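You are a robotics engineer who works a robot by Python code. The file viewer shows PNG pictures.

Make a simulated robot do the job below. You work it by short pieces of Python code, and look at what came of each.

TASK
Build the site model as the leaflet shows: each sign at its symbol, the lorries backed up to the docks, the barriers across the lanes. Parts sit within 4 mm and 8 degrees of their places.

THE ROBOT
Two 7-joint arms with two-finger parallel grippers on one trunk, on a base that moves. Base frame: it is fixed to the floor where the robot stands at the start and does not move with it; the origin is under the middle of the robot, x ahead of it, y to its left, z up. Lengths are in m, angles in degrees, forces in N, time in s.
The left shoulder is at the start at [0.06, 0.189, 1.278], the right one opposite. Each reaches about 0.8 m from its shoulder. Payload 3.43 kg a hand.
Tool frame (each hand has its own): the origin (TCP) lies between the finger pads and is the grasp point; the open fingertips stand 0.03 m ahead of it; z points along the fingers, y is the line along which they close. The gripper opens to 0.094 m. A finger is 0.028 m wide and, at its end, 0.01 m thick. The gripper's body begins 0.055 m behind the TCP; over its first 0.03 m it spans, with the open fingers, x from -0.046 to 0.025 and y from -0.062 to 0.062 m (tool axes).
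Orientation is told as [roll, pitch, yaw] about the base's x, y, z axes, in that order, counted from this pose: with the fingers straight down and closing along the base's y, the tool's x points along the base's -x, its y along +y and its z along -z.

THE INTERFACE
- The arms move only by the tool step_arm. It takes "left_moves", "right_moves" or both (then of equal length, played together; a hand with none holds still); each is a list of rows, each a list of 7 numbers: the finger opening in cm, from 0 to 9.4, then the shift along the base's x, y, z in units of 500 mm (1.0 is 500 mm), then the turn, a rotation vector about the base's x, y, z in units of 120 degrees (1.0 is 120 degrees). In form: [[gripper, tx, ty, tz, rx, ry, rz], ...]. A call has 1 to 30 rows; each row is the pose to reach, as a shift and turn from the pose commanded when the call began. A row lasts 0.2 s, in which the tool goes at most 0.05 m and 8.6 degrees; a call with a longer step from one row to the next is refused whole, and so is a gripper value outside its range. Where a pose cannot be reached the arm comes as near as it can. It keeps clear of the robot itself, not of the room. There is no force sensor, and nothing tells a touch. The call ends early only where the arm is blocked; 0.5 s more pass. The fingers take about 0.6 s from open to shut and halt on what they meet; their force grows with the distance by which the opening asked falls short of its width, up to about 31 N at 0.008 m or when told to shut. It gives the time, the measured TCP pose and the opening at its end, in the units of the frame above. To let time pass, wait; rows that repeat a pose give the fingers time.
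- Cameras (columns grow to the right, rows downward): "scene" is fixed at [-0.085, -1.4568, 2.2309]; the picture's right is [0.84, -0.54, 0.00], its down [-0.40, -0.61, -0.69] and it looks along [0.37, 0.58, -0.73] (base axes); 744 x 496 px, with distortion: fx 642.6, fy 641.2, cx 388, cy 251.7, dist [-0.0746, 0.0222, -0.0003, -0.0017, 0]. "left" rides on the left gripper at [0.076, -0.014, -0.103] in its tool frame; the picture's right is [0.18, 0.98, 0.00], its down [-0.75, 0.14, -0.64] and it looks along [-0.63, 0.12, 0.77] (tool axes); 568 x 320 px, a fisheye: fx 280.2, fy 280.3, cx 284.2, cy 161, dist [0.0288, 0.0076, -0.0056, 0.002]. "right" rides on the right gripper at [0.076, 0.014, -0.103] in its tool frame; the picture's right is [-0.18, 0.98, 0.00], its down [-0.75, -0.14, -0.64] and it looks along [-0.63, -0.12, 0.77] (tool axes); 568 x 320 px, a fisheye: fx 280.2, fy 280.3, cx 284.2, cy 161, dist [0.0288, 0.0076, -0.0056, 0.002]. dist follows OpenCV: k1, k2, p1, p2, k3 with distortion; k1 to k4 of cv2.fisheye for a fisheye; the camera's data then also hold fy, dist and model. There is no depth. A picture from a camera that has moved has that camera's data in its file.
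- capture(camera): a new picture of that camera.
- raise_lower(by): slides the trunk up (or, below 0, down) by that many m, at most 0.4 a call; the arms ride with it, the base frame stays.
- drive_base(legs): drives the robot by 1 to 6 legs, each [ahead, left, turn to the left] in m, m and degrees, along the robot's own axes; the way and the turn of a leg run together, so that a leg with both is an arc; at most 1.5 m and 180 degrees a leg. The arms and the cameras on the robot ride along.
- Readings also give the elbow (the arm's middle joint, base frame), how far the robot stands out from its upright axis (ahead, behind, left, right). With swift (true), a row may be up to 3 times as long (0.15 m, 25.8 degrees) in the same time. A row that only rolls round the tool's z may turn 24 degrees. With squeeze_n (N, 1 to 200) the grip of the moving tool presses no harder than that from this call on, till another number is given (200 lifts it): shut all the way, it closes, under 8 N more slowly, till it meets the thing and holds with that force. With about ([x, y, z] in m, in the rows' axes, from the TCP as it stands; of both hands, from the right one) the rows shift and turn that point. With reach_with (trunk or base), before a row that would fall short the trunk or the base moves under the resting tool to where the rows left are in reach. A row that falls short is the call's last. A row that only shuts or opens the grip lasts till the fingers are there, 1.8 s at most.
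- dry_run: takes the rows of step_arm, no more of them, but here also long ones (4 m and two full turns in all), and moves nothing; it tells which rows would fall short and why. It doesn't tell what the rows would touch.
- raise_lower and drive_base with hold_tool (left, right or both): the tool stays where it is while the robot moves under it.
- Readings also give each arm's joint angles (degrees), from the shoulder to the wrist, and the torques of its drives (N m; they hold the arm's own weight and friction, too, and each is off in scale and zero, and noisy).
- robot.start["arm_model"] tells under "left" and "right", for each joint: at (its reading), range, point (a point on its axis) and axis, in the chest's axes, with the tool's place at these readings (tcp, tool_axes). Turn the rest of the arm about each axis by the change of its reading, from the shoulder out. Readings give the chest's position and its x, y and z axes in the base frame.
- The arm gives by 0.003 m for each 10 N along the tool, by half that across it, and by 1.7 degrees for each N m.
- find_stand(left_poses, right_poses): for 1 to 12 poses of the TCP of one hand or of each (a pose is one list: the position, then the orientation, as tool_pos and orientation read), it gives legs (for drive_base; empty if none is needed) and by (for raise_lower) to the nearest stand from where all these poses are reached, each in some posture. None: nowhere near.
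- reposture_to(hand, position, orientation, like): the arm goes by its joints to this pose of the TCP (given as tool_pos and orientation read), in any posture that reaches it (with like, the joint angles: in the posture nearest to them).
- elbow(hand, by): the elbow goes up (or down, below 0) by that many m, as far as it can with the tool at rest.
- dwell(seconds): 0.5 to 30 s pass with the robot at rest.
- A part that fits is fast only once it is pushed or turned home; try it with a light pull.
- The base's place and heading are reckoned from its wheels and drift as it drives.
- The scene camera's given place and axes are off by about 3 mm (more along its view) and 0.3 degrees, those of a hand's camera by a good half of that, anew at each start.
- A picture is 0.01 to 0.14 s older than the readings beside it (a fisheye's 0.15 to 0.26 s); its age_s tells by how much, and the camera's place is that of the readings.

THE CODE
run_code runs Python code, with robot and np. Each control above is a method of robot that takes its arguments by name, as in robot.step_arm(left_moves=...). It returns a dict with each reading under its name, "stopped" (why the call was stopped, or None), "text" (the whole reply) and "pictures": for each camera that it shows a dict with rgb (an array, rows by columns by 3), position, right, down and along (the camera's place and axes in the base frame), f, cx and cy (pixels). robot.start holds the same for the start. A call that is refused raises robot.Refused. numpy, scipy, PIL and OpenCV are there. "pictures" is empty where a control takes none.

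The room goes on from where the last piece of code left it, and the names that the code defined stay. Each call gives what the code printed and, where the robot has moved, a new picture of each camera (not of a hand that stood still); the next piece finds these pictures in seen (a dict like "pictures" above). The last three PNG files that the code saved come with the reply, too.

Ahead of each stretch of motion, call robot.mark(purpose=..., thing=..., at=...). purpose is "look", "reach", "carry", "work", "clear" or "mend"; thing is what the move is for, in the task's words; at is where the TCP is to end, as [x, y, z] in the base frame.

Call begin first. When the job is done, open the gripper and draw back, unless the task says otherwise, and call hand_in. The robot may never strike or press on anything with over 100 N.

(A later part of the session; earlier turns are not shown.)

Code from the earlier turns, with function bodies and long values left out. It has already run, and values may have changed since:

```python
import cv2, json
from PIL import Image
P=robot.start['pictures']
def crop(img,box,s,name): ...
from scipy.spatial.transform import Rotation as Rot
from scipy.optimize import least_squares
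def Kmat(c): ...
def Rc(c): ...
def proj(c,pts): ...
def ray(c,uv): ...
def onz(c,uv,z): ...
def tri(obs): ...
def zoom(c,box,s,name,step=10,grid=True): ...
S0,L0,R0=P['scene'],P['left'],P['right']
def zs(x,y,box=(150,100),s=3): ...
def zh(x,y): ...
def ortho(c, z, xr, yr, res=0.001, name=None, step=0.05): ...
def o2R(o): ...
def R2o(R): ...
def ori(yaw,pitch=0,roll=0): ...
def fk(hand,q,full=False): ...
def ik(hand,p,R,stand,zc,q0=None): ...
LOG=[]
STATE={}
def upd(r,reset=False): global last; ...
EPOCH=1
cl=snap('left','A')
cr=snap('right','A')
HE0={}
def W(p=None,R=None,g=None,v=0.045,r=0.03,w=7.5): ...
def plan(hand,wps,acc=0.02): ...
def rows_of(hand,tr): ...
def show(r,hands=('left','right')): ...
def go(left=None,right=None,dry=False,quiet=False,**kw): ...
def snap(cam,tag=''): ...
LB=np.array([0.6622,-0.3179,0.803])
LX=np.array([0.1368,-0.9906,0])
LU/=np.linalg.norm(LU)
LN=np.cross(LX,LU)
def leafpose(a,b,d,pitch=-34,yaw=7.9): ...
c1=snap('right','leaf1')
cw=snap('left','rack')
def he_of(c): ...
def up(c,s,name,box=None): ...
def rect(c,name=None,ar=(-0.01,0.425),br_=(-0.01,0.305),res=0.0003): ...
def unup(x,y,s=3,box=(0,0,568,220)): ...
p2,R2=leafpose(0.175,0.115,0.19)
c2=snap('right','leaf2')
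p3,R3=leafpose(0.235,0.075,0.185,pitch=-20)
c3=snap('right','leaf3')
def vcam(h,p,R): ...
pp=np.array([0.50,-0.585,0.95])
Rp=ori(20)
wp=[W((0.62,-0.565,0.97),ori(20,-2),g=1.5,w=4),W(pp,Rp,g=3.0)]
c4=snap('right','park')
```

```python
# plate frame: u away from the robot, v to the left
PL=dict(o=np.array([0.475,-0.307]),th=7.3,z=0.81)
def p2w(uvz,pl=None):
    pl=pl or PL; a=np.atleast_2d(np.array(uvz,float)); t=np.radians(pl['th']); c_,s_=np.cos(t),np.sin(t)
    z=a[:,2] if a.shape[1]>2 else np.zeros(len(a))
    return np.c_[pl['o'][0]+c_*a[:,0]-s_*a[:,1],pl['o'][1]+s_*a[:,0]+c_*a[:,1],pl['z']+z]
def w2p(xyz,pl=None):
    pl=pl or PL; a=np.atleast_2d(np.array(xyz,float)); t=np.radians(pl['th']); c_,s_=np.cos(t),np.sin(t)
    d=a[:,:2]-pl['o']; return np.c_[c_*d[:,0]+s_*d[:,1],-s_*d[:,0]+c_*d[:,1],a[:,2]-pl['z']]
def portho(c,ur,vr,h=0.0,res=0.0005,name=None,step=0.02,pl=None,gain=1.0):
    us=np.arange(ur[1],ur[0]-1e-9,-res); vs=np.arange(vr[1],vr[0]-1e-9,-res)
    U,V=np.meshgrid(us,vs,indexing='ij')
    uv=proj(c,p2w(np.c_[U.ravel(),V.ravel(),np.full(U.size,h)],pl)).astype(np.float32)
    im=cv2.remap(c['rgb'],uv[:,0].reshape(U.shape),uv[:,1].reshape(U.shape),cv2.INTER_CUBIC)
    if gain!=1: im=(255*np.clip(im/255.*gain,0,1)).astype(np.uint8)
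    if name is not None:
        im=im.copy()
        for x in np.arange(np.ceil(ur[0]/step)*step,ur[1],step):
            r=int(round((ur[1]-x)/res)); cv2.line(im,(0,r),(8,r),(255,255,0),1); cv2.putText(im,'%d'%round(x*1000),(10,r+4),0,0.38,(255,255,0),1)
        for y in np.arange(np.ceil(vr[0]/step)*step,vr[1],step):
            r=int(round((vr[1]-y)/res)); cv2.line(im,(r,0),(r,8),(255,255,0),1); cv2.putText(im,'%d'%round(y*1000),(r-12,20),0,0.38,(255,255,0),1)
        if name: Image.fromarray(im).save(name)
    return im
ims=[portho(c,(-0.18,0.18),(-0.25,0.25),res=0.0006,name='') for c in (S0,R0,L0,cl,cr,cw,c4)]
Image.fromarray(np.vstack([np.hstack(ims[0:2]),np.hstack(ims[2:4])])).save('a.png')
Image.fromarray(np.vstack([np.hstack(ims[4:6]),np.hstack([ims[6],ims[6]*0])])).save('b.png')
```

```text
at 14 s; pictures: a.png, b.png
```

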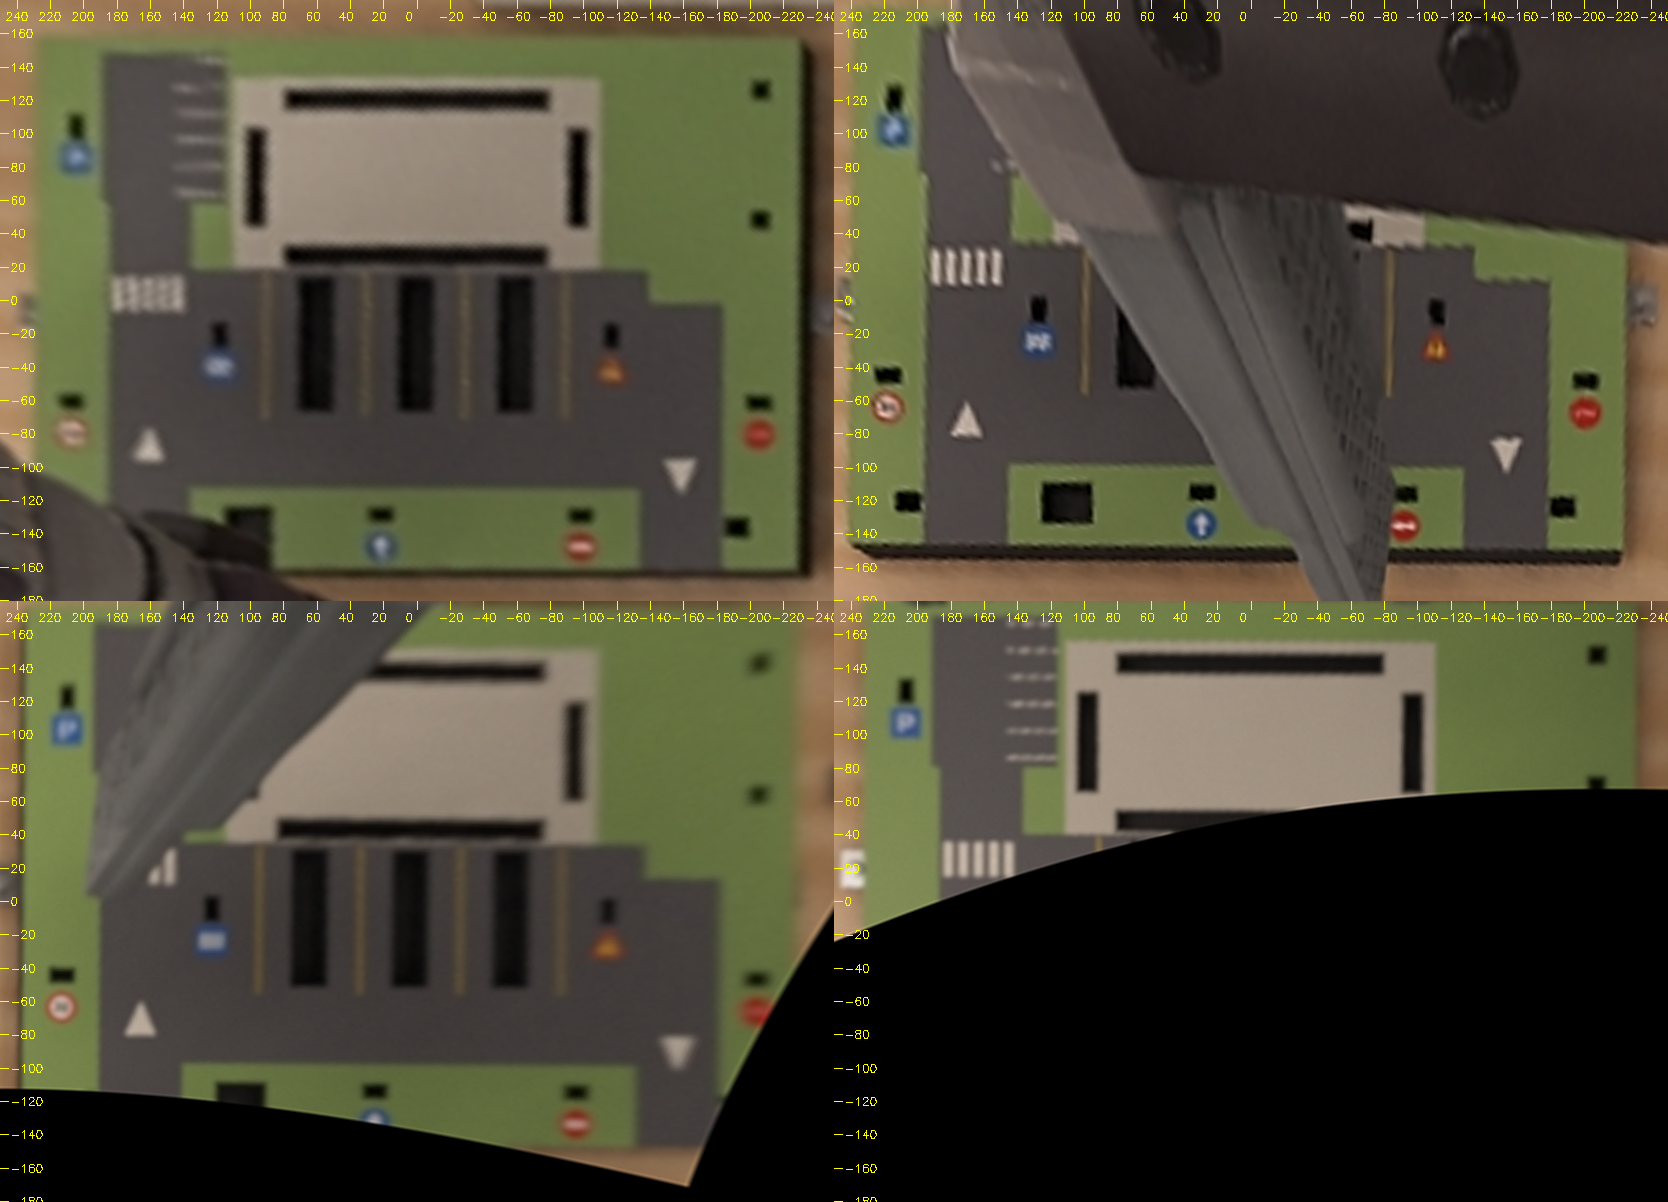

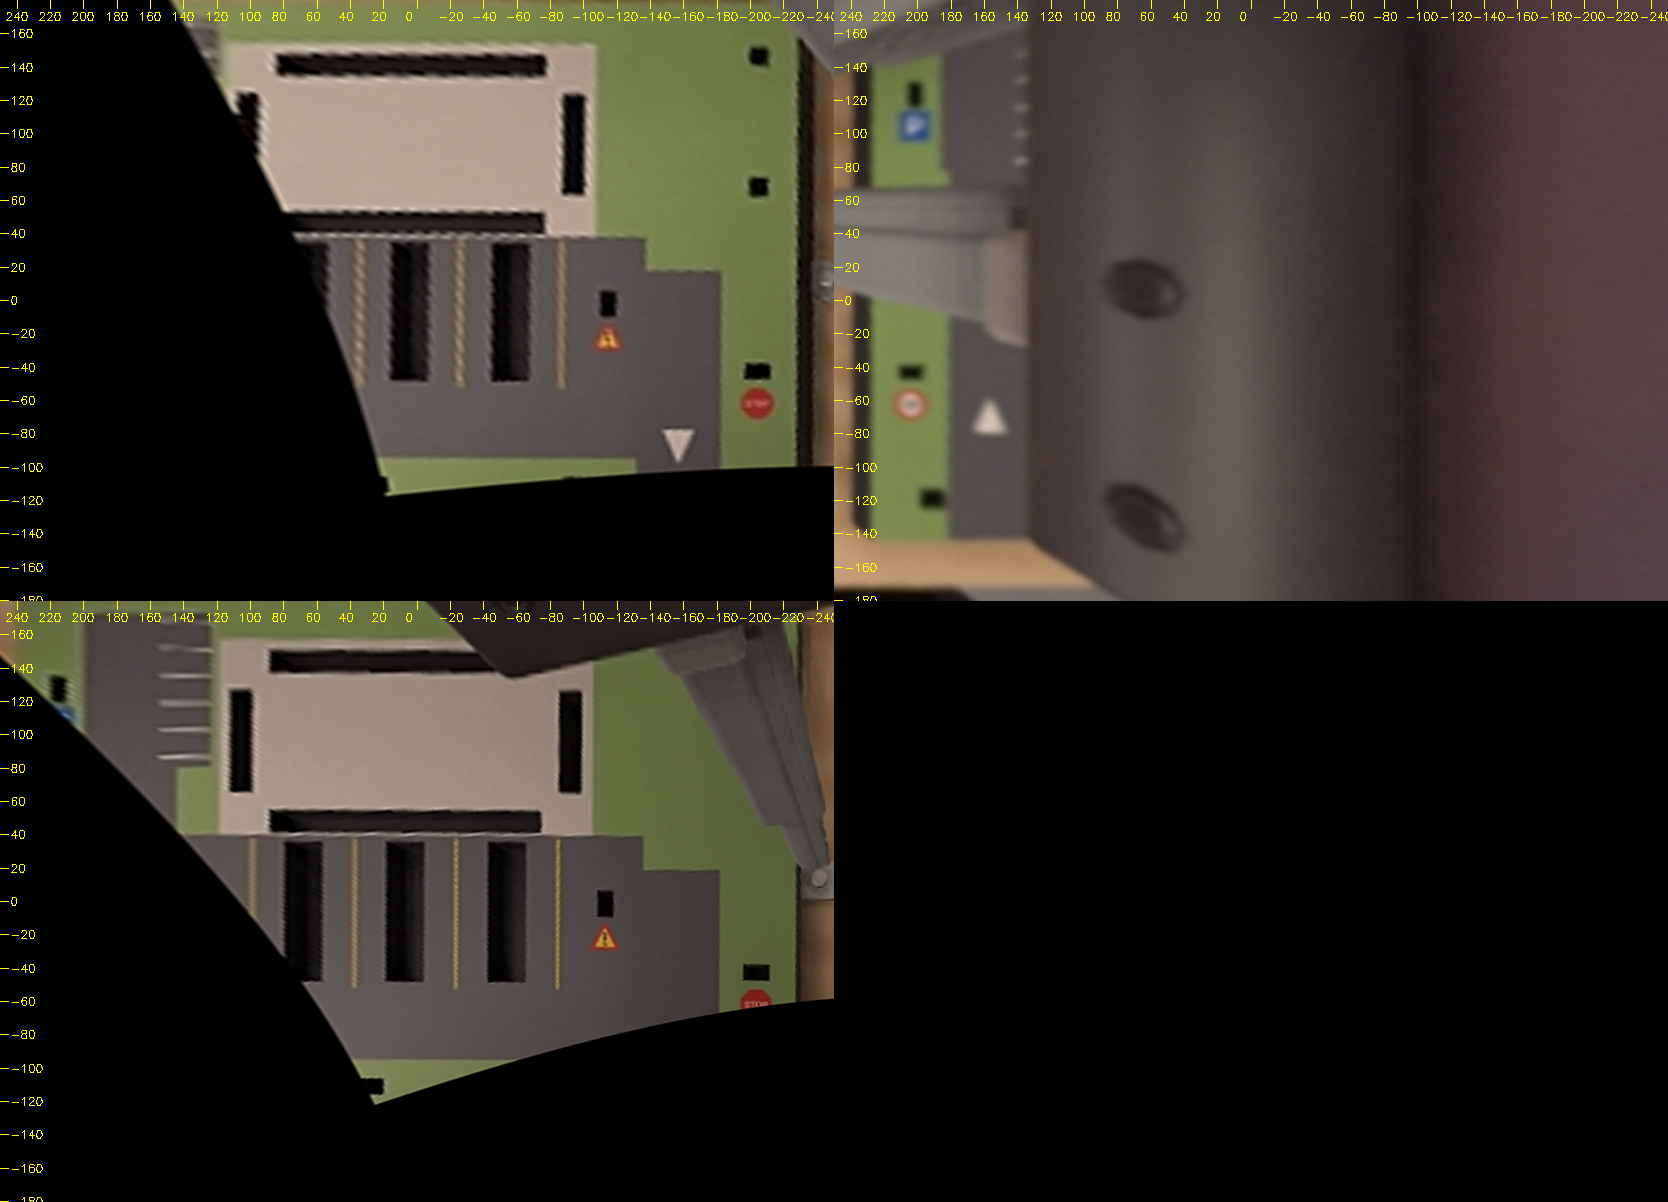

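```python
FE={'slotB':(120.5,0.5,12,159),'slotF':(26.5,0.5,12,159),'slotL':(73.5,97,60,12),'slotR':(73.5,-96,60,12),
'bay1':(-26,61,82,22),'bay2':(-26,1.5,82,22),'bay3':(-26,-58.5,82,22),'P':(104,205,15,9),'dock':(-21,118,15,9),'tri':(-21,-116,15,9),
'speed':(-60.5,208,9,15),'stop':(-61,-205,9,15),'arrow':(-129,22,9,15),'noentry':(-129.5,-98,9,15),'barR':(-136,-192,11,14),'barL':(-136,194,11,14),
'gate':(-136,101,24,30),'tree1':(126,-206,11,11),'tree2':(48.5,-206,11,11)}
FE={k:np.array(v,float)/1000 for k,v in FE.items()}
from scipy.ndimage import map_coordinates, gaussian_filter
def lum(c):
    if 'lum' not in c: c['lum']=c['rgb'].astype(float).mean(2)
    return c['lum']
BODY={'right':[(0,330),(85,330),(100,262),(118,208),(445,170),(484,230),(512,330)],'left':[(60,330),(82,215),(125,172),(448,211),(470,265),(490,330)]}
def gmask(c):
    m=np.ones(c['rgb'].shape[:2],np.uint8); m[:2]=0;m[-2:]=0;m[:,:2]=0;m[:,-2:]=0
    if c['cam']=='scene': return m
    h=c['cam']; cv2.fillPoly(m,[np.array(BODY[h],np.int32)],0)
    w=c['rd'][h+'_width']/2; vc=vcam(h,np.zeros(3),np.eye(3))
    for s in(-1,1):
        for (z0,z1,t) in((0.015,0.032,0.012),(-0.06,0.018,0.019)):
            pts=[(x,s*y,z) for x in(-0.015,0.015) for y in(w-0.001,w+t) for z in(z0,(z0+z1)/2,z1)]
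            cv2.fillConvexPoly(m,cv2.convexHull(np.round(proj(vc,pts)).astype(np.int32)),0)
    for poly in c.get('hide',[]): cv2.fillPoly(m,[np.array(poly,np.int32)],0)
    return m
def edges(c,cc,pl,skip=(),rng=0.003):
    # cc: camera with the best known pose
    Lm=lum(c); m=gmask(c); out=[]
    for k,(u,v,du,dv) in FE.items():
        if k in skip: continue
        cen=np.array([u,v]); sz=np.array([du,dv])
        for ax in(0,1):
            n_=max(1,int(sz[1-ax]/0.018))
            for sg in(-1,1):
                for j in range(n_):
                    half=(sz[1-ax]/n_)*(0.22 if n_==1 else 0.35); t0=(j+0.5)*sz[1-ax]/n_-sz[1-ax]/2
                    e=cen.copy(); e[ax]+=sg*sz[ax]/2; e[1-ax]+=t0
                    nv=np.zeros(2); nv[ax]=sg; tv=np.zeros(2); tv[1-ax]=1
                    q=proj(cc,p2w([e,e+nv*0.001,e+tv*0.001],pl))
                    if not(3<q[0,0]<m.shape[1]-4 and 3<q[0,1]<m.shape[0]-4): continue
                    if (p2w([e],pl)[0]-cc['position'])@cc['along']<0.02: continue
                    a=q[1]-q[0]; b=q[2]-q[0]; ppm=abs(a[0]*b[1]-a[1]*b[0])/np.linalg.norm(b)  # px per mm across the edge
                    if ppm*sz[ax]*1000<(3.0 if c['cam']!='left' else 4.5): continue
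                    R_=min(max(rng,(2.5 if c['cam']!='left' else 3.5)/ppm/1000),sz[ax]/2+0.0005)
                    s=np.linspace(-R_,R_,41); t=np.linspace(-half,half,9)
                    G=e+s[:,None,None]*nv+t[None,:,None]*tv
                    px=proj(cc,p2w(G.reshape(-1,2),pl)); xi=np.round(px).astype(int)
                    if xi.min()<0 or xi[:,0].max()>=m.shape[1] or xi[:,1].max()>=m.shape[0] or not m[xi[:,1],xi[:,0]].all(): continue
                    pr=map_coordinates(Lm,[px[:,1],px[:,0]],order=1).reshape(41,9).mean(1)
                    lo=pr[:14].min(); hi=pr[-8:].mean()
                    if lo>45 or hi-lo<28 or hi<2*lo: continue
                    th=(lo+hi)/2; i=np.where((pr[:-1]<th)&(pr[1:]>=th))[0]
                    if len(i)!=1: continue
                    i=i[0]; ss=s[i]+(th-pr[i])/(pr[i+1]-pr[i])*(s[1]-s[0])
                    out.append((k,ax,sg,proj(cc,p2w([e+nv*ss],pl))[0],ppm))
    return out
def adj(c,x):
    # x: shift (m, camera axes) and turn (rad, camera axes)
    M=Rc(c); M2=Rot.from_rotvec(x[3:]).as_matrix().T@M
    return dict(c,position=c['position']+M.T@x[:3],right=M2[0],down=M2[1],along=M2[2])
def coarse(c,pl,rng=0.03):
    im=portho(c,(-0.18-rng,0.18+rng),(-0.25-rng,0.25+rng),res=0.001,pl=pl).astype(float).mean(2)
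    mk=portho(dict(c,rgb=gmask(c)*255),(-0.18-rng,0.18+rng),(-0.25-rng,0.25+rng),res=0.001,pl=pl)>250
    d=((im<35)&mk).astype(np.float32)-0.3*((im>60)&mk)
    T=np.zeros((361,501),np.float32)
    for u,v,du,dv in FE.values(): T[int((0.18-u-du/2)*1000):int((0.18-u+du/2)*1000)+1,int((0.25-v-dv/2)*1000):int((0.25-v+dv/2)*1000)+1]=1
    r=cv2.matchTemplate(d.astype(np.float32),T,cv2.TM_CCORR); i,j=np.unravel_index(r.argmax(),r.shape)
    return np.array([rng-i*0.001,rng-j*0.001])
PL['z']=0.815
for c in (S0,R0,L0,cl,cr,cw,c4): print(c['id'],c['cam'],coarse(c,PL))
```

```text
0 scene [-0.004 -0.004]
1 right [0.01  0.005]
2 left [0.013 0.007]
3 left [ 0.019 -0.001]
4 right [ 0.017 -0.003]
6 left [0.019 0.001]
9 right [0.018 0.   ]
at 14 s; pictures: none, as the robot has not moved
```

```python
def shifted(pl,d): return dict(pl,o=p2w([d],pl)[0][:2])
PLS={0:shifted(PL,(0.012,0.006)),1:shifted(PL,(0.018,0.0))}
HE={'left':np.zeros(6),'right':np.zeros(6)}
VIEWS={}   # id -> dict(x=own correction, obs=...)
def cam_of(c,own=True):
    x=np.zeros(6) if c['cam']=='scene' else HE[c['cam']].copy()
    if own and c['id'] in VIEWS: x=x+VIEWS[c['id']]['x']
    return adj(c,x)
def res_view(cc,pl,obs,fe,bias):
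    px=np.array([o[3] for o in obs]); q=w2p(onz(cc,px,pl['z']),pl)
    ax=np.array([o[1] for o in obs]); sg=np.array([o[2] for o in obs]); ppm=np.array([o[4] for o in obs])
    F=np.array([fe[o[0]] for o in obs]); i=np.arange(len(obs))
    return (sg*(q[i,ax]-F[i,ax])-F[i,2+ax]/2)*1000*ppm-bias
BIAS={'left':0.,'right':0.,'scene':0.}
SIG=np.array([0.0007]*3+[np.radians(0.08)]*3)
def ba(freeFE=True,sig=None,verbose=True):
    global FE,PL
    sig=SIG if sig is None else sig
    ids=[i for i in VIEWS if len(VIEWS[i]['obs'])>0]; eps=sorted(PLS); keys=list(FE)
    x0=np.r_[[PLS[eps[0]]['z']],np.ravel([[*PLS[e]['o'],np.radians(PLS[e]['th'])] for e in eps]),HE['left'],HE['right'],[BIAS[k]/1000 for k in('left','right','scene')],np.ravel([VIEWS[i]['x'] for i in ids]),np.ravel([FE[k] for k in keys]) if freeFE else []]
    FE0={k:v.copy() for k,v in FE.items()}
    def un(x):
        n=1; pls={}
        for e in eps: pls[e]=dict(o=x[n:n+2].copy(),th=np.degrees(x[n+2]),z=x[0]); n+=3
        he={'left':x[n:n+6].copy(),'right':x[n+6:n+12].copy()}; n+=12
        b=dict(zip(('left','right','scene'),x[n:n+3]*1000)); n+=3
        xs={i:x[n+6*j:n+6*j+6].copy() for j,i in enumerate(ids)}; n+=6*len(ids)
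        fe={k:x[n+4*j:n+4*j+4].copy() for j,k in enumerate(keys)} if freeFE else FE
        return pls,he,b,xs,fe
    def f(x,parts=False):
        pls,he,b,xs,fe=un(x); r=[];pr=[]
        for i in ids:
            c=LOG[i]; xx=xs[i]+(0 if c['cam']=='scene' else he[c['cam']])
            e=res_view(adj(c,xx),pls[c['epoch']],VIEWS[i]['obs'],fe,b[c['cam']])
            if parts: r.append(e); continue
            e=e/0.25; r.append(np.sign(e)*np.sqrt(2*np.log1p(e*e/2)))
            pr.append(xs[i]/(np.array([0.004,0.004,0.008]+[np.radians(0.35)]*3) if c['cam']=='scene' else sig))
        if parts: return r
        for h in he: pr.append(he[h]/np.array([0.0015,0.0015,0.0025]+[np.radians(0.18)]*3))
        pr.append(np.array(list(b.values()))/0.3)
        if freeFE: pr.append(np.ravel([fe[k]-FE0[k] for k in keys])/0.003)
        return np.concatenate(r+pr)
    s=least_squares(f,x0,x_scale=0.001,max_nfev=25)
    pls,he,b,xs,fe=un(s.x); PLS.update(pls); HE.update(he); BIAS.update(b); FE=fe; PL=PLS[EPOCH]
    for i,e in zip(ids,f(s.x,True)):
        VIEWS[i]['x']=xs[i]
        if verbose: print(i,LOG[i]['cam'],LOG[i]['tag'],len(e),'rms px %.2f'%np.sqrt(np.mean(np.minimum(e**2,1))),'own',np.round(xs[i][:3]*1000,1),np.round(np.degrees(xs[i][3:]),2))
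    if verbose:
        print(PLS,BIAS)
        for h in HE: print(h,np.round(HE[h][:3]*1000,1),np.round(np.degrees(HE[h][3:]),2))
S0['hide']=[[(200,200),(270,215),(275,255),(288,268),(275,300),(240,300)]]
for c in (S0,R0,L0,cl,cr,cw,c4):
    pl=shifted(PL,coarse(c,PL)); VIEWS[c['id']]=dict(x=np.zeros(6),obs=edges(c,c,pl,rng=0.004))
ba(False)
for it in range(2):
    for i in VIEWS: VIEWS[i]['obs']=edges(LOG[i],cam_of(LOG[i]),PLS[LOG[i]['epoch']])
    ba(True,verbose=it==1)
for k,v in FE.items(): print(k,np.round(v*1000,1))
```

```text
0 scene start 110 rms px 0.21 own [ 0.2 -6.9  5.9] [0.14 0.14 0.19]
1 right start 35 rms px 0.27 own [ 0.2 -0.2  0.6] [-0.07 -0.01 -0.02]
2 left start 81 rms px 0.34 own [-0.2 -0.5 -0.1] [ 0.01 -0.03  0.03]
3 left A 43 rms px 0.21 own [ 0.2 -0.  -0.2] [0.   0.01 0.  ]
4 right A 78 rms px 0.18 own [ 0.3  0.3 -0.7] [-0.01  0.06  0.03]
6 left rack 11 rms px 0.27 own [0.2 0.2 0.2] [-0.02  0.01 -0.02]
9 right park 80 rms px 0.26 own [-0.2 -0.1  0.2] [ 0.08 -0.03 -0.02]
{0: {'o': array([ 0.486 , -0.2994]), 'th': np.float64(6.991248732036992), 'z': np.float64(0.8141033566495549)}, 1: {'o': array([ 0.4937, -0.3037]), 'th': np.float64(7.1673789634256915), 'z': np.float64(0.8141033566495549)}} {'left': np.float64(-0.22724530334334223), 'right': np.float64(0.07648061883487056), 'scene': np.float64(-0.12524283483182028)}
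left [ 0.7 -1.1 -1.3] [-0.03 -0.03  0.03]
right [1.3 0.4 1.7] [ 0.03  0.08 -0.04]
0 scene start 116 rms px 0.14 own [ 0.6 -2.1  1.5] [0.27 0.16 0.16]
1 right start 35 rms px 0.07 own [-0.   0.   0.2] [-0.04 -0.   -0.01]
2 left start 86 rms px 0.13 own [ 0.  -0.2 -0.1] [ 0.02 -0.03  0.01]
3 left A 46 rms px 0.06 own [ 0.1  0.2 -0.2] [-0.01  0.01 -0.02]
4 right A 78 rms px 0.08 own [ 0.4  0.1 -0.4] [-0.03  0.03  0.03]
6 left rack 12 rms px 0.06 own [ 0.  -0.1  0.1] [0.01 0.01 0.02]
9 right park 80 rms px 0.14 own [-0.5 -0.2  0.3] [ 0.06 -0.01 -0.02]
{0: {'o': array([ 0.4864, -0.3001]), 'th': np.float64(6.835296766623811), 'z': np.float64(0.8134363312528536)}, 1: {'o': array([ 0.4935, -0.3044]), 'th': np.float64(7.088918104858151), 'z': np.float64(0.8134363312528536)}} {'left': np.float64(-0.5074921174125326), 'right': np.float64(-0.11643277869615025), 'scene': np.float64(-0.26480258056308403)}
left [ 0.7 -0.3 -1.9] [ 0.1  -0.02  0.02]
right [-0.4 -0.3  1.2] [-0.04  0.09  0.01]
slotB [120.8   1.1  13.4 160.5]
slotF [ 27.3   1.   12.6 160.7]
slotL [73.9 98.  60.5 13.4]
slotR [ 74.  -96.   60.4  13.4]
bay1 [-26.4  61.1  82.6  23. ]
bay2 [-26.1   1.   82.8  22.9]
bay3 [-26.  -59.1  82.9  22.9]
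P [103.8 206.3  15.8   9.6]
dock [-21.7 119.1  16.9   9.6]
tri [ -21.  -117.1   15.7    9.4]
speed [-61.5 208.3   9.4  15.8]
stop [ -61.  -206.1    9.6   15.6]
arrow [-129.3   21.     9.5   15.6]
noentry [-129.2  -99.1    9.6   15.6]
barR [-136.2 -193.4   12.6   14.8]
barL [-136.4  195.8   12.6   15.3]
gate [-136.3  101.3   24.6   30.9]
tree1 [ 126.8 -206.    11.6   11.6]
tree2 [  48.9 -206.2   11.9   11.7]
at 14 s; pictures: none, as the robot has not moved
```

```python
def pc(c,own=True):
    # camera in the plate frame
    cc=cam_of(c,own); pl=PLS[c['epoch']]; Rz=Rot.from_euler('z',pl['th'],degrees=True).as_matrix(); M=Rc(cc)@Rz
    return dict(cc,position=w2p(cc['position'],pl)[0],right=M[0],down=M[1],along=M[2])
def zoom(c,box,s,name,step=10,pts=None,lines=None,gain=1.0):
    img=c['rgb']; x0,y0,x1,y1=box
    im=cv2.resize(np.ascontiguousarray(img[y0:y1,x0:x1]),None,fx=s,fy=s,interpolation=cv2.INTER_CUBIC)
    if gain!=1: im=(255*np.clip(im/255.,0,1)**(1/gain)).astype(np.uint8)
    for x in range((x0//step+1)*step,x1,step):
        X=int((x-x0+0.5)*s); cv2.line(im,(X,0),(X,8),(255,255,0),1); cv2.putText(im,str(x),(X-12,20),0,0.38,(255,255,0),1)
    for y in range((y0//step+1)*step,y1,step):
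        Y=int((y-y0+0.5)*s); cv2.line(im,(0,Y),(8,Y),(255,255,0),1); cv2.putText(im,str(y),(10,Y+4),0,0.38,(255,255,0),1)
    T=lambda uv:np.round(((uv-[x0,y0]+0.5)*s-0.5)*16).astype(np.int32)
    if lines:
        cc=pc(c)
        for L_ in lines:
            col=(0,255,255)
            if isinstance(L_,tuple): L_,col=L_
            L_=np.array(L_,float); d=np.vstack([np.linspace(L_[i],L_[i+1],8) for i in range(len(L_)-1)])
            cv2.polylines(im,[T(proj(cc,d))],False,col,1,cv2.LINE_AA,4)
    if pts is not None:
        for q in T(proj(pc(c),pts)): cv2.circle(im,tuple(map(int,q)),32,(255,0,255),1,cv2.LINE_AA,4)
    if name: Image.fromarray(im).save(name)
    ZB[name]=(c,box,s)
    return im
ZB={}
def Z(name,x,y):
    c,box,s=ZB[name]; return (pc(c),(box[0]+(x+0.5)/s-0.5,box[1]+(y+0.5)/s-0.5))
def T3(*obs):
    p,e=tri(obs); print(np.round(p*1000,1),[tuple(map(float,x)) for x in e]); return p
zoom(S0,(240,140,335,220),12,'a.png'); zoom(L0,(270,95,430,210),8,'b.png'); zoom(cl,(425,50,568,180),9,'c.png');
```

```text
at 14 s; pictures: a.png, b.png, c.png
```

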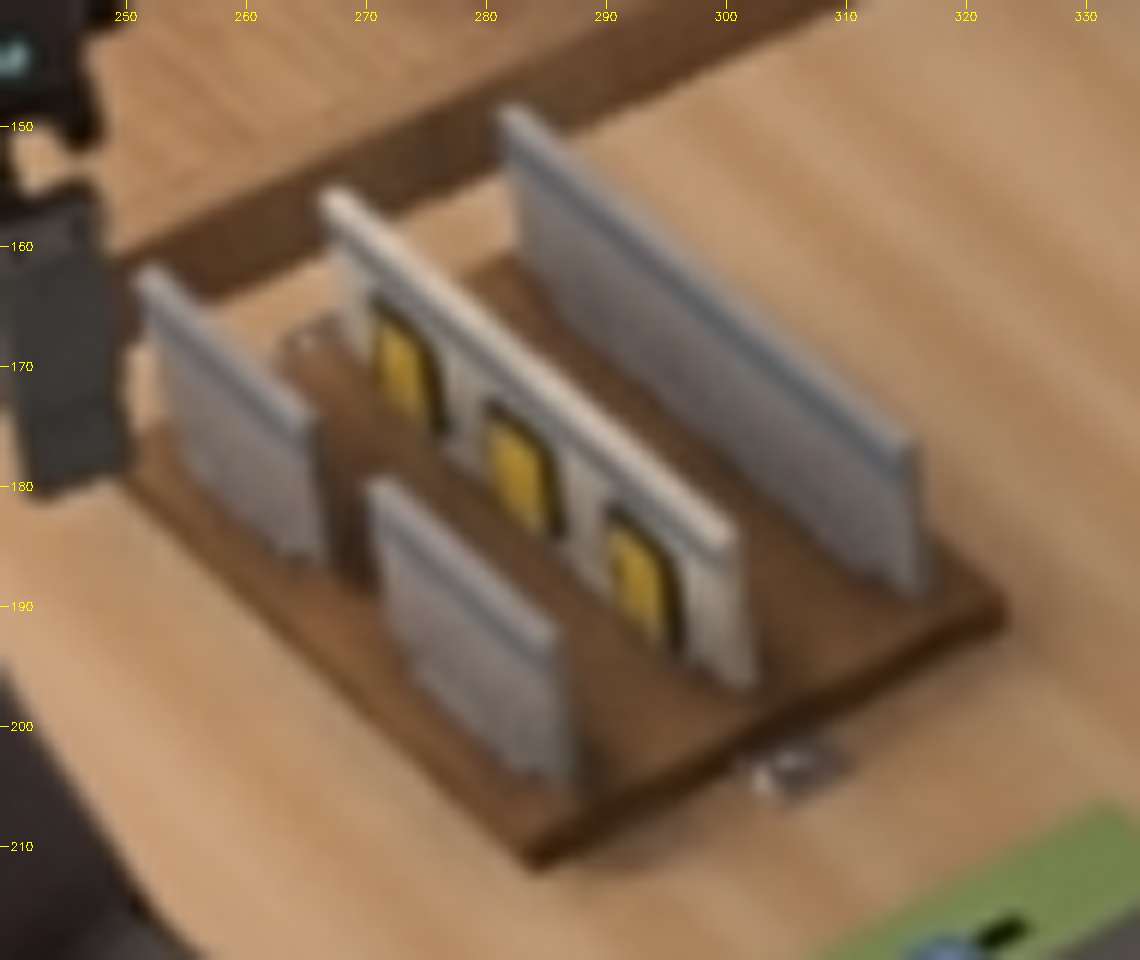

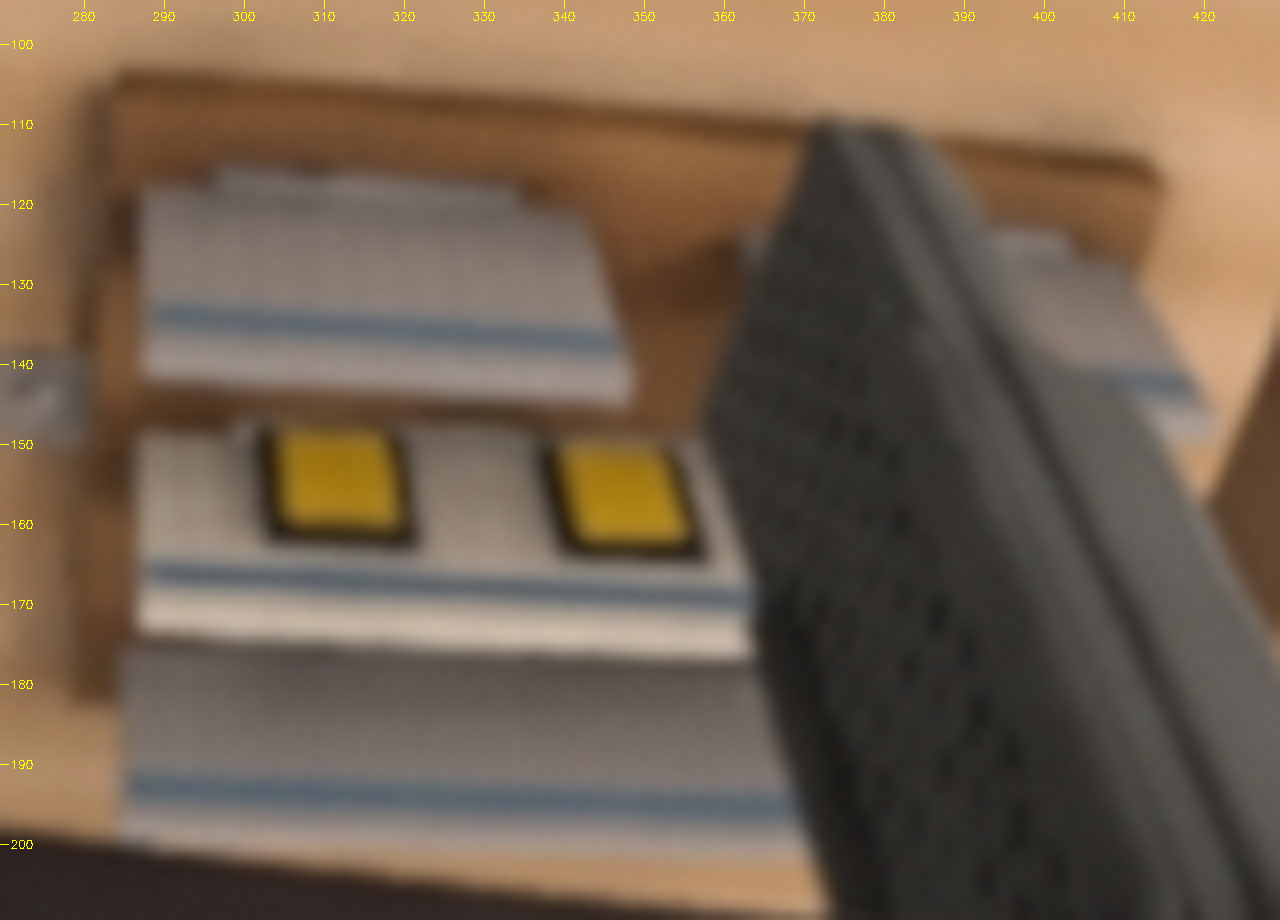

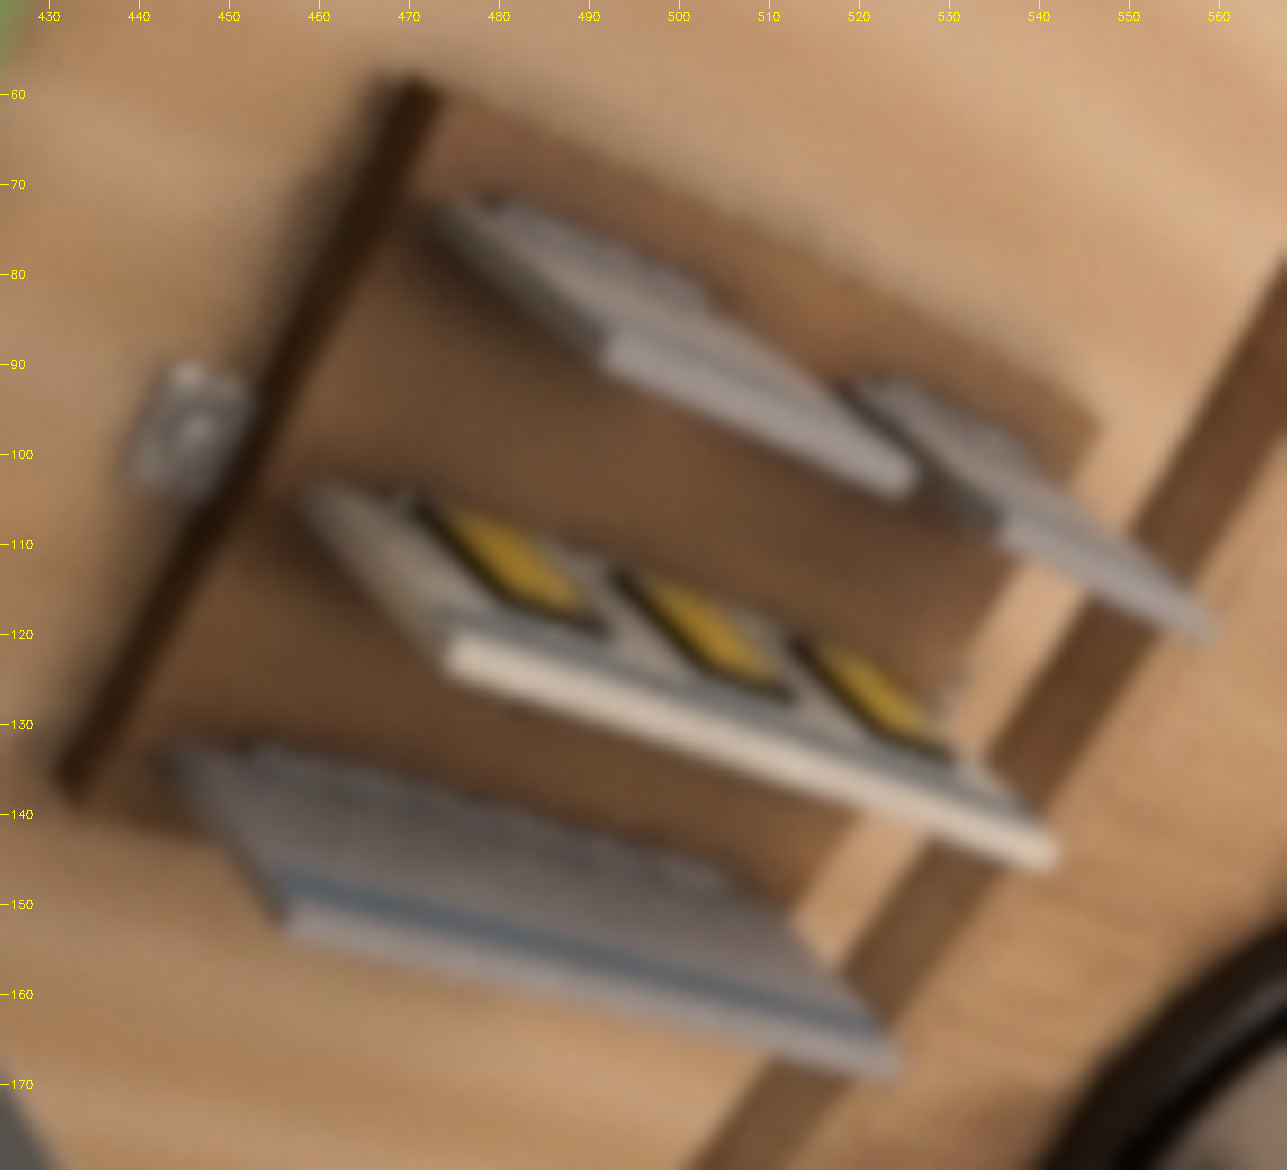

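```python
zoom(cw,(240,0,430,140),8,'d.png'); zoom(R0,(510,115,568,205),12,'e.png');
```

```text
at 14 s; pictures: d.png, e.png
```

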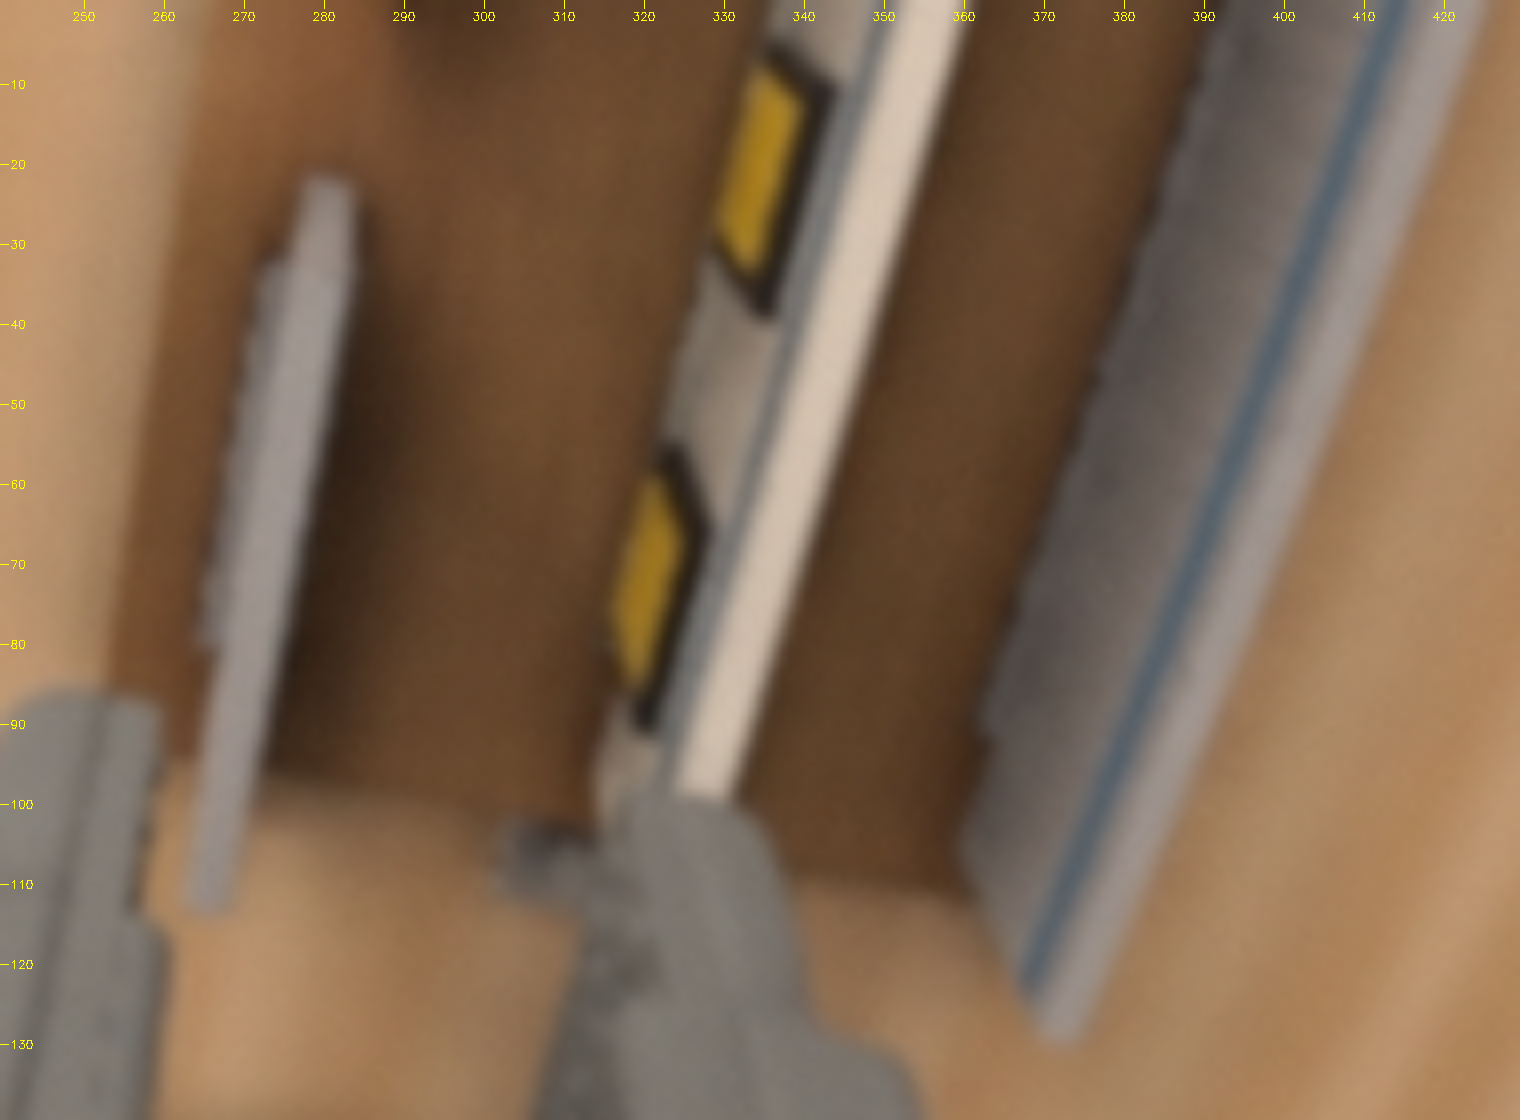

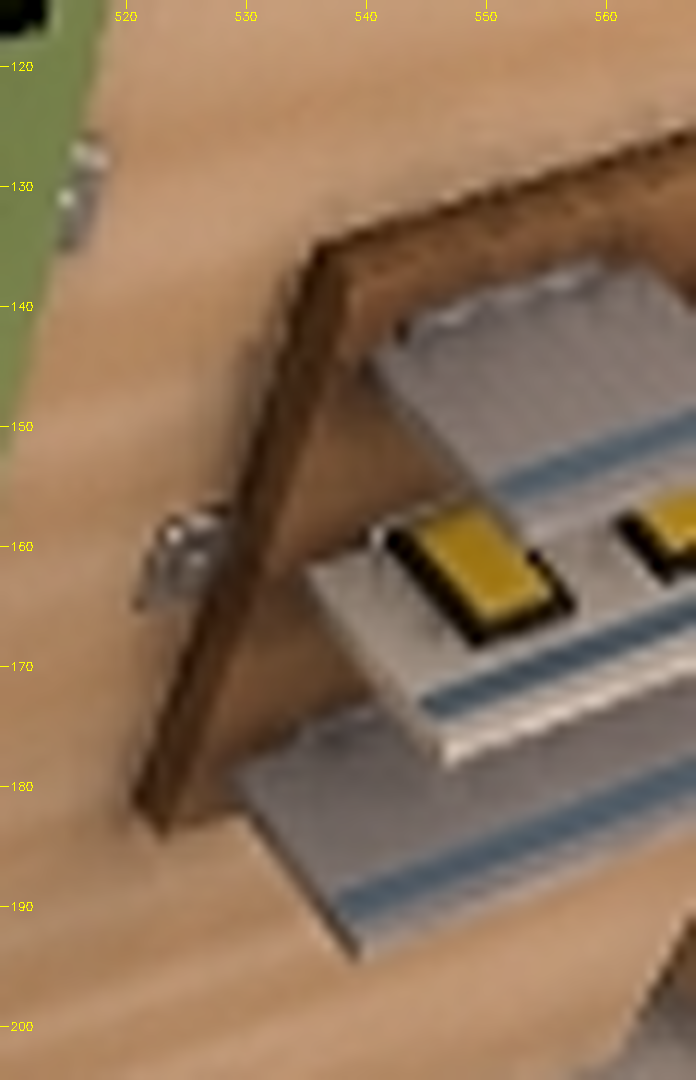

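```python
print('short R'); a=T3(Z('a.png',552,628),Z('b.png',140,368),Z('c.png',606,360),Z('d.png',208,915)); b=T3(Z('a.png',380,485),Z('b.png',633,393),Z('c.png',912,480))
print('short L'); T3(Z('a.png',310,412),Z('c.png',1005,533)); T3(Z('a.png',149,272),Z('b.png',1213,425),Z('c.png',1213,633))
print('dock'); T3(Z('a.png',730,533),Z('b.png',137,620),Z('c.png',449,660)); T3(Z('a.png',333,196),Z('c.png',1058,856))
print('back'); T3(Z('a.png',908,441),Z('c.png',288,922),Z('d.png',1058,1043)); T3(Z('a.png',511,110),Z('c.png',900,1062))
print('rack top corners'); T3(Z('a.png',535,850),Z('b.png',118,92),Z('c.png',443,95)); T3(Z('b.png',1165,178),Z('c.png',1102,425))
print('short R body bottom corner'); T3(Z('a.png',560,790),Z('b.png',138,187),Z('c.png',445,200),Z('e.png',372,355))
print('tab'); T3(Z('b.png',215,165),Z('c.png',508,198)); T3(Z('b.png',522,187),Z('c.png',700,283))
```

```text
short R
[ 49.5 328.2  56.9] [(0.1, 0.3), (0.7, 0.6), (0.3, -0.4), (0.2, 0.6)]
[ 48.7 415.3  54.7] [(-0.4, -0.5), (-0.5, -0.4), (-0.9, 0.1)]
short L
[ 49.1 448.2  57.2] [(0.0, 0.1), (0.1, 0.2)]
[ 48.4 534.4  55.1] [(-0.3, -0.0), (-0.2, 0.7), (-0.3, -0.2)]
dock
[109.2 331.2  56.1] [(0.1, 0.2), (0.2, 0.5), (0.2, -0.3)]
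[104.6 522.3  61.5] [(0.0, -0.1), (-0.0, -0.2)]
back
[168.8 331.9  56.1] [(0.0, 0.2), (0.2, 0.5), (-0.3, -0.1)]
[165.1 523.9  59.8] [(-0.2, 0.2), (-0.0, 0.5)]
rack top corners
[ 29.6 322.3  -6.1] [(-0.4, -0.1), (0.1, 0.5), (-0.8, -0.3)]
[ 28.3 541.3  -3.5] [(0.3, 1.0), (-0.2, -0.9)]
short R body bottom corner
[ 44.6 327.6   3.1] [(0.1, -0.0), (0.4, 0.2), (0.4, -0.6), (-0.3, 0.1)]
tab
[ 40.5 341.9   0.9] [(0.2, 0.5), (-0.1, -0.5)]
[ 42.1 402.9  -3.6] [(-0.1, -0.2), (0.0, 0.2)]
at 14 s; pictures: none, as the robot has not moved
```

```python
# nominal camera mounts
for h,sg in(('left',-1),('right',1)):
    cs=[c for c in LOG if c['cam']==h]
    Rm=Rot.from_matrix([Rc(c)@o2R(c['rd'][h+'_orientation']) for c in cs]).mean().as_matrix()
    print(h,np.mean([he_of(c)[0] for c in cs],0),Rm)
az,el=np.radians(10.6),np.radians(39.85)
for h,sg in(('left',-1),('right',1)):
    al=np.array([-np.sin(el)*np.cos(az),-sg*np.sin(el)*np.sin(az),np.cos(el)]); rt=np.array([-sg*np.sin(az),np.cos(az),0]); dn=np.cross(al,rt)
    HE0[h]=(np.array([0.076,sg*0.014,-0.103]),np.array([rt,dn,al])); print(HE0[h][1])
def tool_of(c,own=True):
    cc=adj(c,VIEWS[c['id']]['x']) if own and c['id'] in VIEWS else c
    t,Rk=HE0[c['cam']]; R=Rc(cc).T@Rk
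    return cc['position']-R@t,R
def Rpl(): return Rot.from_euler('z',PL['th'],degrees=True).as_matrix()
def toolp(c):
    p,R=tool_of(c); pl=PLS[c['epoch']]
    return w2p(p,pl)[0],Rot.from_euler('z',-pl['th'],degrees=True).as_matrix()@R
def PW(u,v,z): return p2w([(u/1000,v/1000,z/1000)])[0]
def PR(yaw,pitch=0,roll=0): return Rpl()@ori(yaw,pitch,roll)
SKIP=set()
def locate(c,hide=None,verbose=True,skip=()):
    if hide: c['hide']=hide
    pl=PLS[c['epoch']]; x=np.zeros(6); h=c['cam']; sk=set(SKIP)|set(skip)
    for it in range(3):
        obs=edges(c,adj(c,HE[h]+x),pl,sk)
        if len(obs)<3: break
        def f(x):
            e=res_view(adj(c,HE[h]+x),pl,obs,FE,BIAS[h])/0.2
            return np.r_[np.sign(e)*np.sqrt(2*np.log1p(e*e/2)),x/SIG]
        x=least_squares(f,x,x_scale=0.001).x
    VIEWS[c['id']]=dict(x=x,obs=obs if len(obs)>=3 else [])
    if verbose and len(obs)>=3:
        e=res_view(adj(c,HE[h]+x),pl,obs,FE,BIAS[h]); print(' locate',c['id'],len(obs),sorted({o[0] for o in obs}),'rms %.2f'%np.sqrt(np.mean(np.minimum(e*e,1))),np.round(x[:3]*1000,1),np.round(np.degrees(x[3:]),2))
def sync(c):
    h=c['cam']; p,R=tool_of(c)
    d=Rpl().T@(p-STATE[h]['p'])*1000; a=np.degrees(Rot.from_matrix(Rpl().T@R@STATE[h]['R'].T@Rpl()).as_rotvec())
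    STATE[h].update(p=p,R=R); q,Rq=toolp(c)
    print(' sync',h,'was off',np.round(d,1),np.round(a,2),'tool',np.round(q*1000,1),np.round(R2o(Rq),2))
def look(h,tag='',**kw):
    c=snap(h,tag); locate(c,**kw); sync(c); return c
def mark(purpose,thing,p): robot.mark(purpose=purpose,thing=thing,at=[round(float(x),4) for x in p])
sync(cw); sync(c4)
mark('reach','side wall',PW(49,371.7,55))
go(left=[W(PW(49,371.7,100),PR(-90),g=3.0)])
cA=look('left','pre shortR')
def boxl(c,s,yaw=0):
    c=np.array(c,float)/1000; s=np.array(s,float)/2000; R=Rot.from_euler('z',yaw,degrees=True).as_matrix() if np.isscalar(yaw) else yaw
    V=lambda a,b,d:c+R@(s*[a,b,d])
    L=[[V(-1,-1,d),V(1,-1,d),V(1,1,d),V(-1,1,d),V(-1,-1,d)] for d in(-1,1)]
    return L+[[V(a,b,-1),V(a,b,1)] for a in(-1,1) for b in(-1,1)]
zoom(cA,(200,0,400,190),6,'a.png',lines=boxl((49,371.7,29.5),(6,87,53))); zoom(cA,(0,0,568,240),3,'b.png',50);
```

```text
left [ 0.0762 -0.0131 -0.1022] [[ 0.1834  0.983  -0.    ]
 [-0.7546  0.1408 -0.6409]
 [-0.6301  0.1176  0.7676]]
right [ 0.0756  0.0145 -0.1036] [[-0.1841  0.9829  0.0008]
 [-0.7542 -0.1407 -0.6414]
 [-0.6303 -0.1186  0.7672]]
[[ 0.184   0.9829  0.    ]
 [-0.7546  0.1412 -0.6408]
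 [-0.6298  0.1179  0.7677]]
[[-0.184   0.9829  0.    ]
 [-0.7546 -0.1412 -0.6408]
 [-0.6298 -0.1179  0.7677]]
 sync left was off [-1.2  1.   2.5] [-0.13  0.16 -0.07] tool [ 55.1 401.6 209. ] [ -0.17  -0.13 -89.86]
 sync right was off [-0.1  2.2  2.9] [-0.41 -0.05 -0.09] tool [ -28.4 -277.   139.5] [-0.41  0.04 12.82]
left pos [0.496, 0.0706, 0.9108] ori [-0.1, 0.3, -82.7] w 0.0297 err mm [-0.3  0.1 -2.6] deg [0.3 0.1 0.2] q [28.9, 46.4, 31.6, 99.1, -3.9, 2.9, -115.5] tq [0.28, -13.37, -6.75, -0.97, 0.2, -0.07, -0.12]
t 15.9 stopped None chest [0.2003, -0.319, 1.2776]
 sync left was off [ 0.4  1.2 -2.9] [-0.02  0.13  0.05] tool [ 49.4 372.9  97.1] [ -0.13  -0.02 -89.95]
at 16 s; pictures: scene, left, a.png, b.png
```

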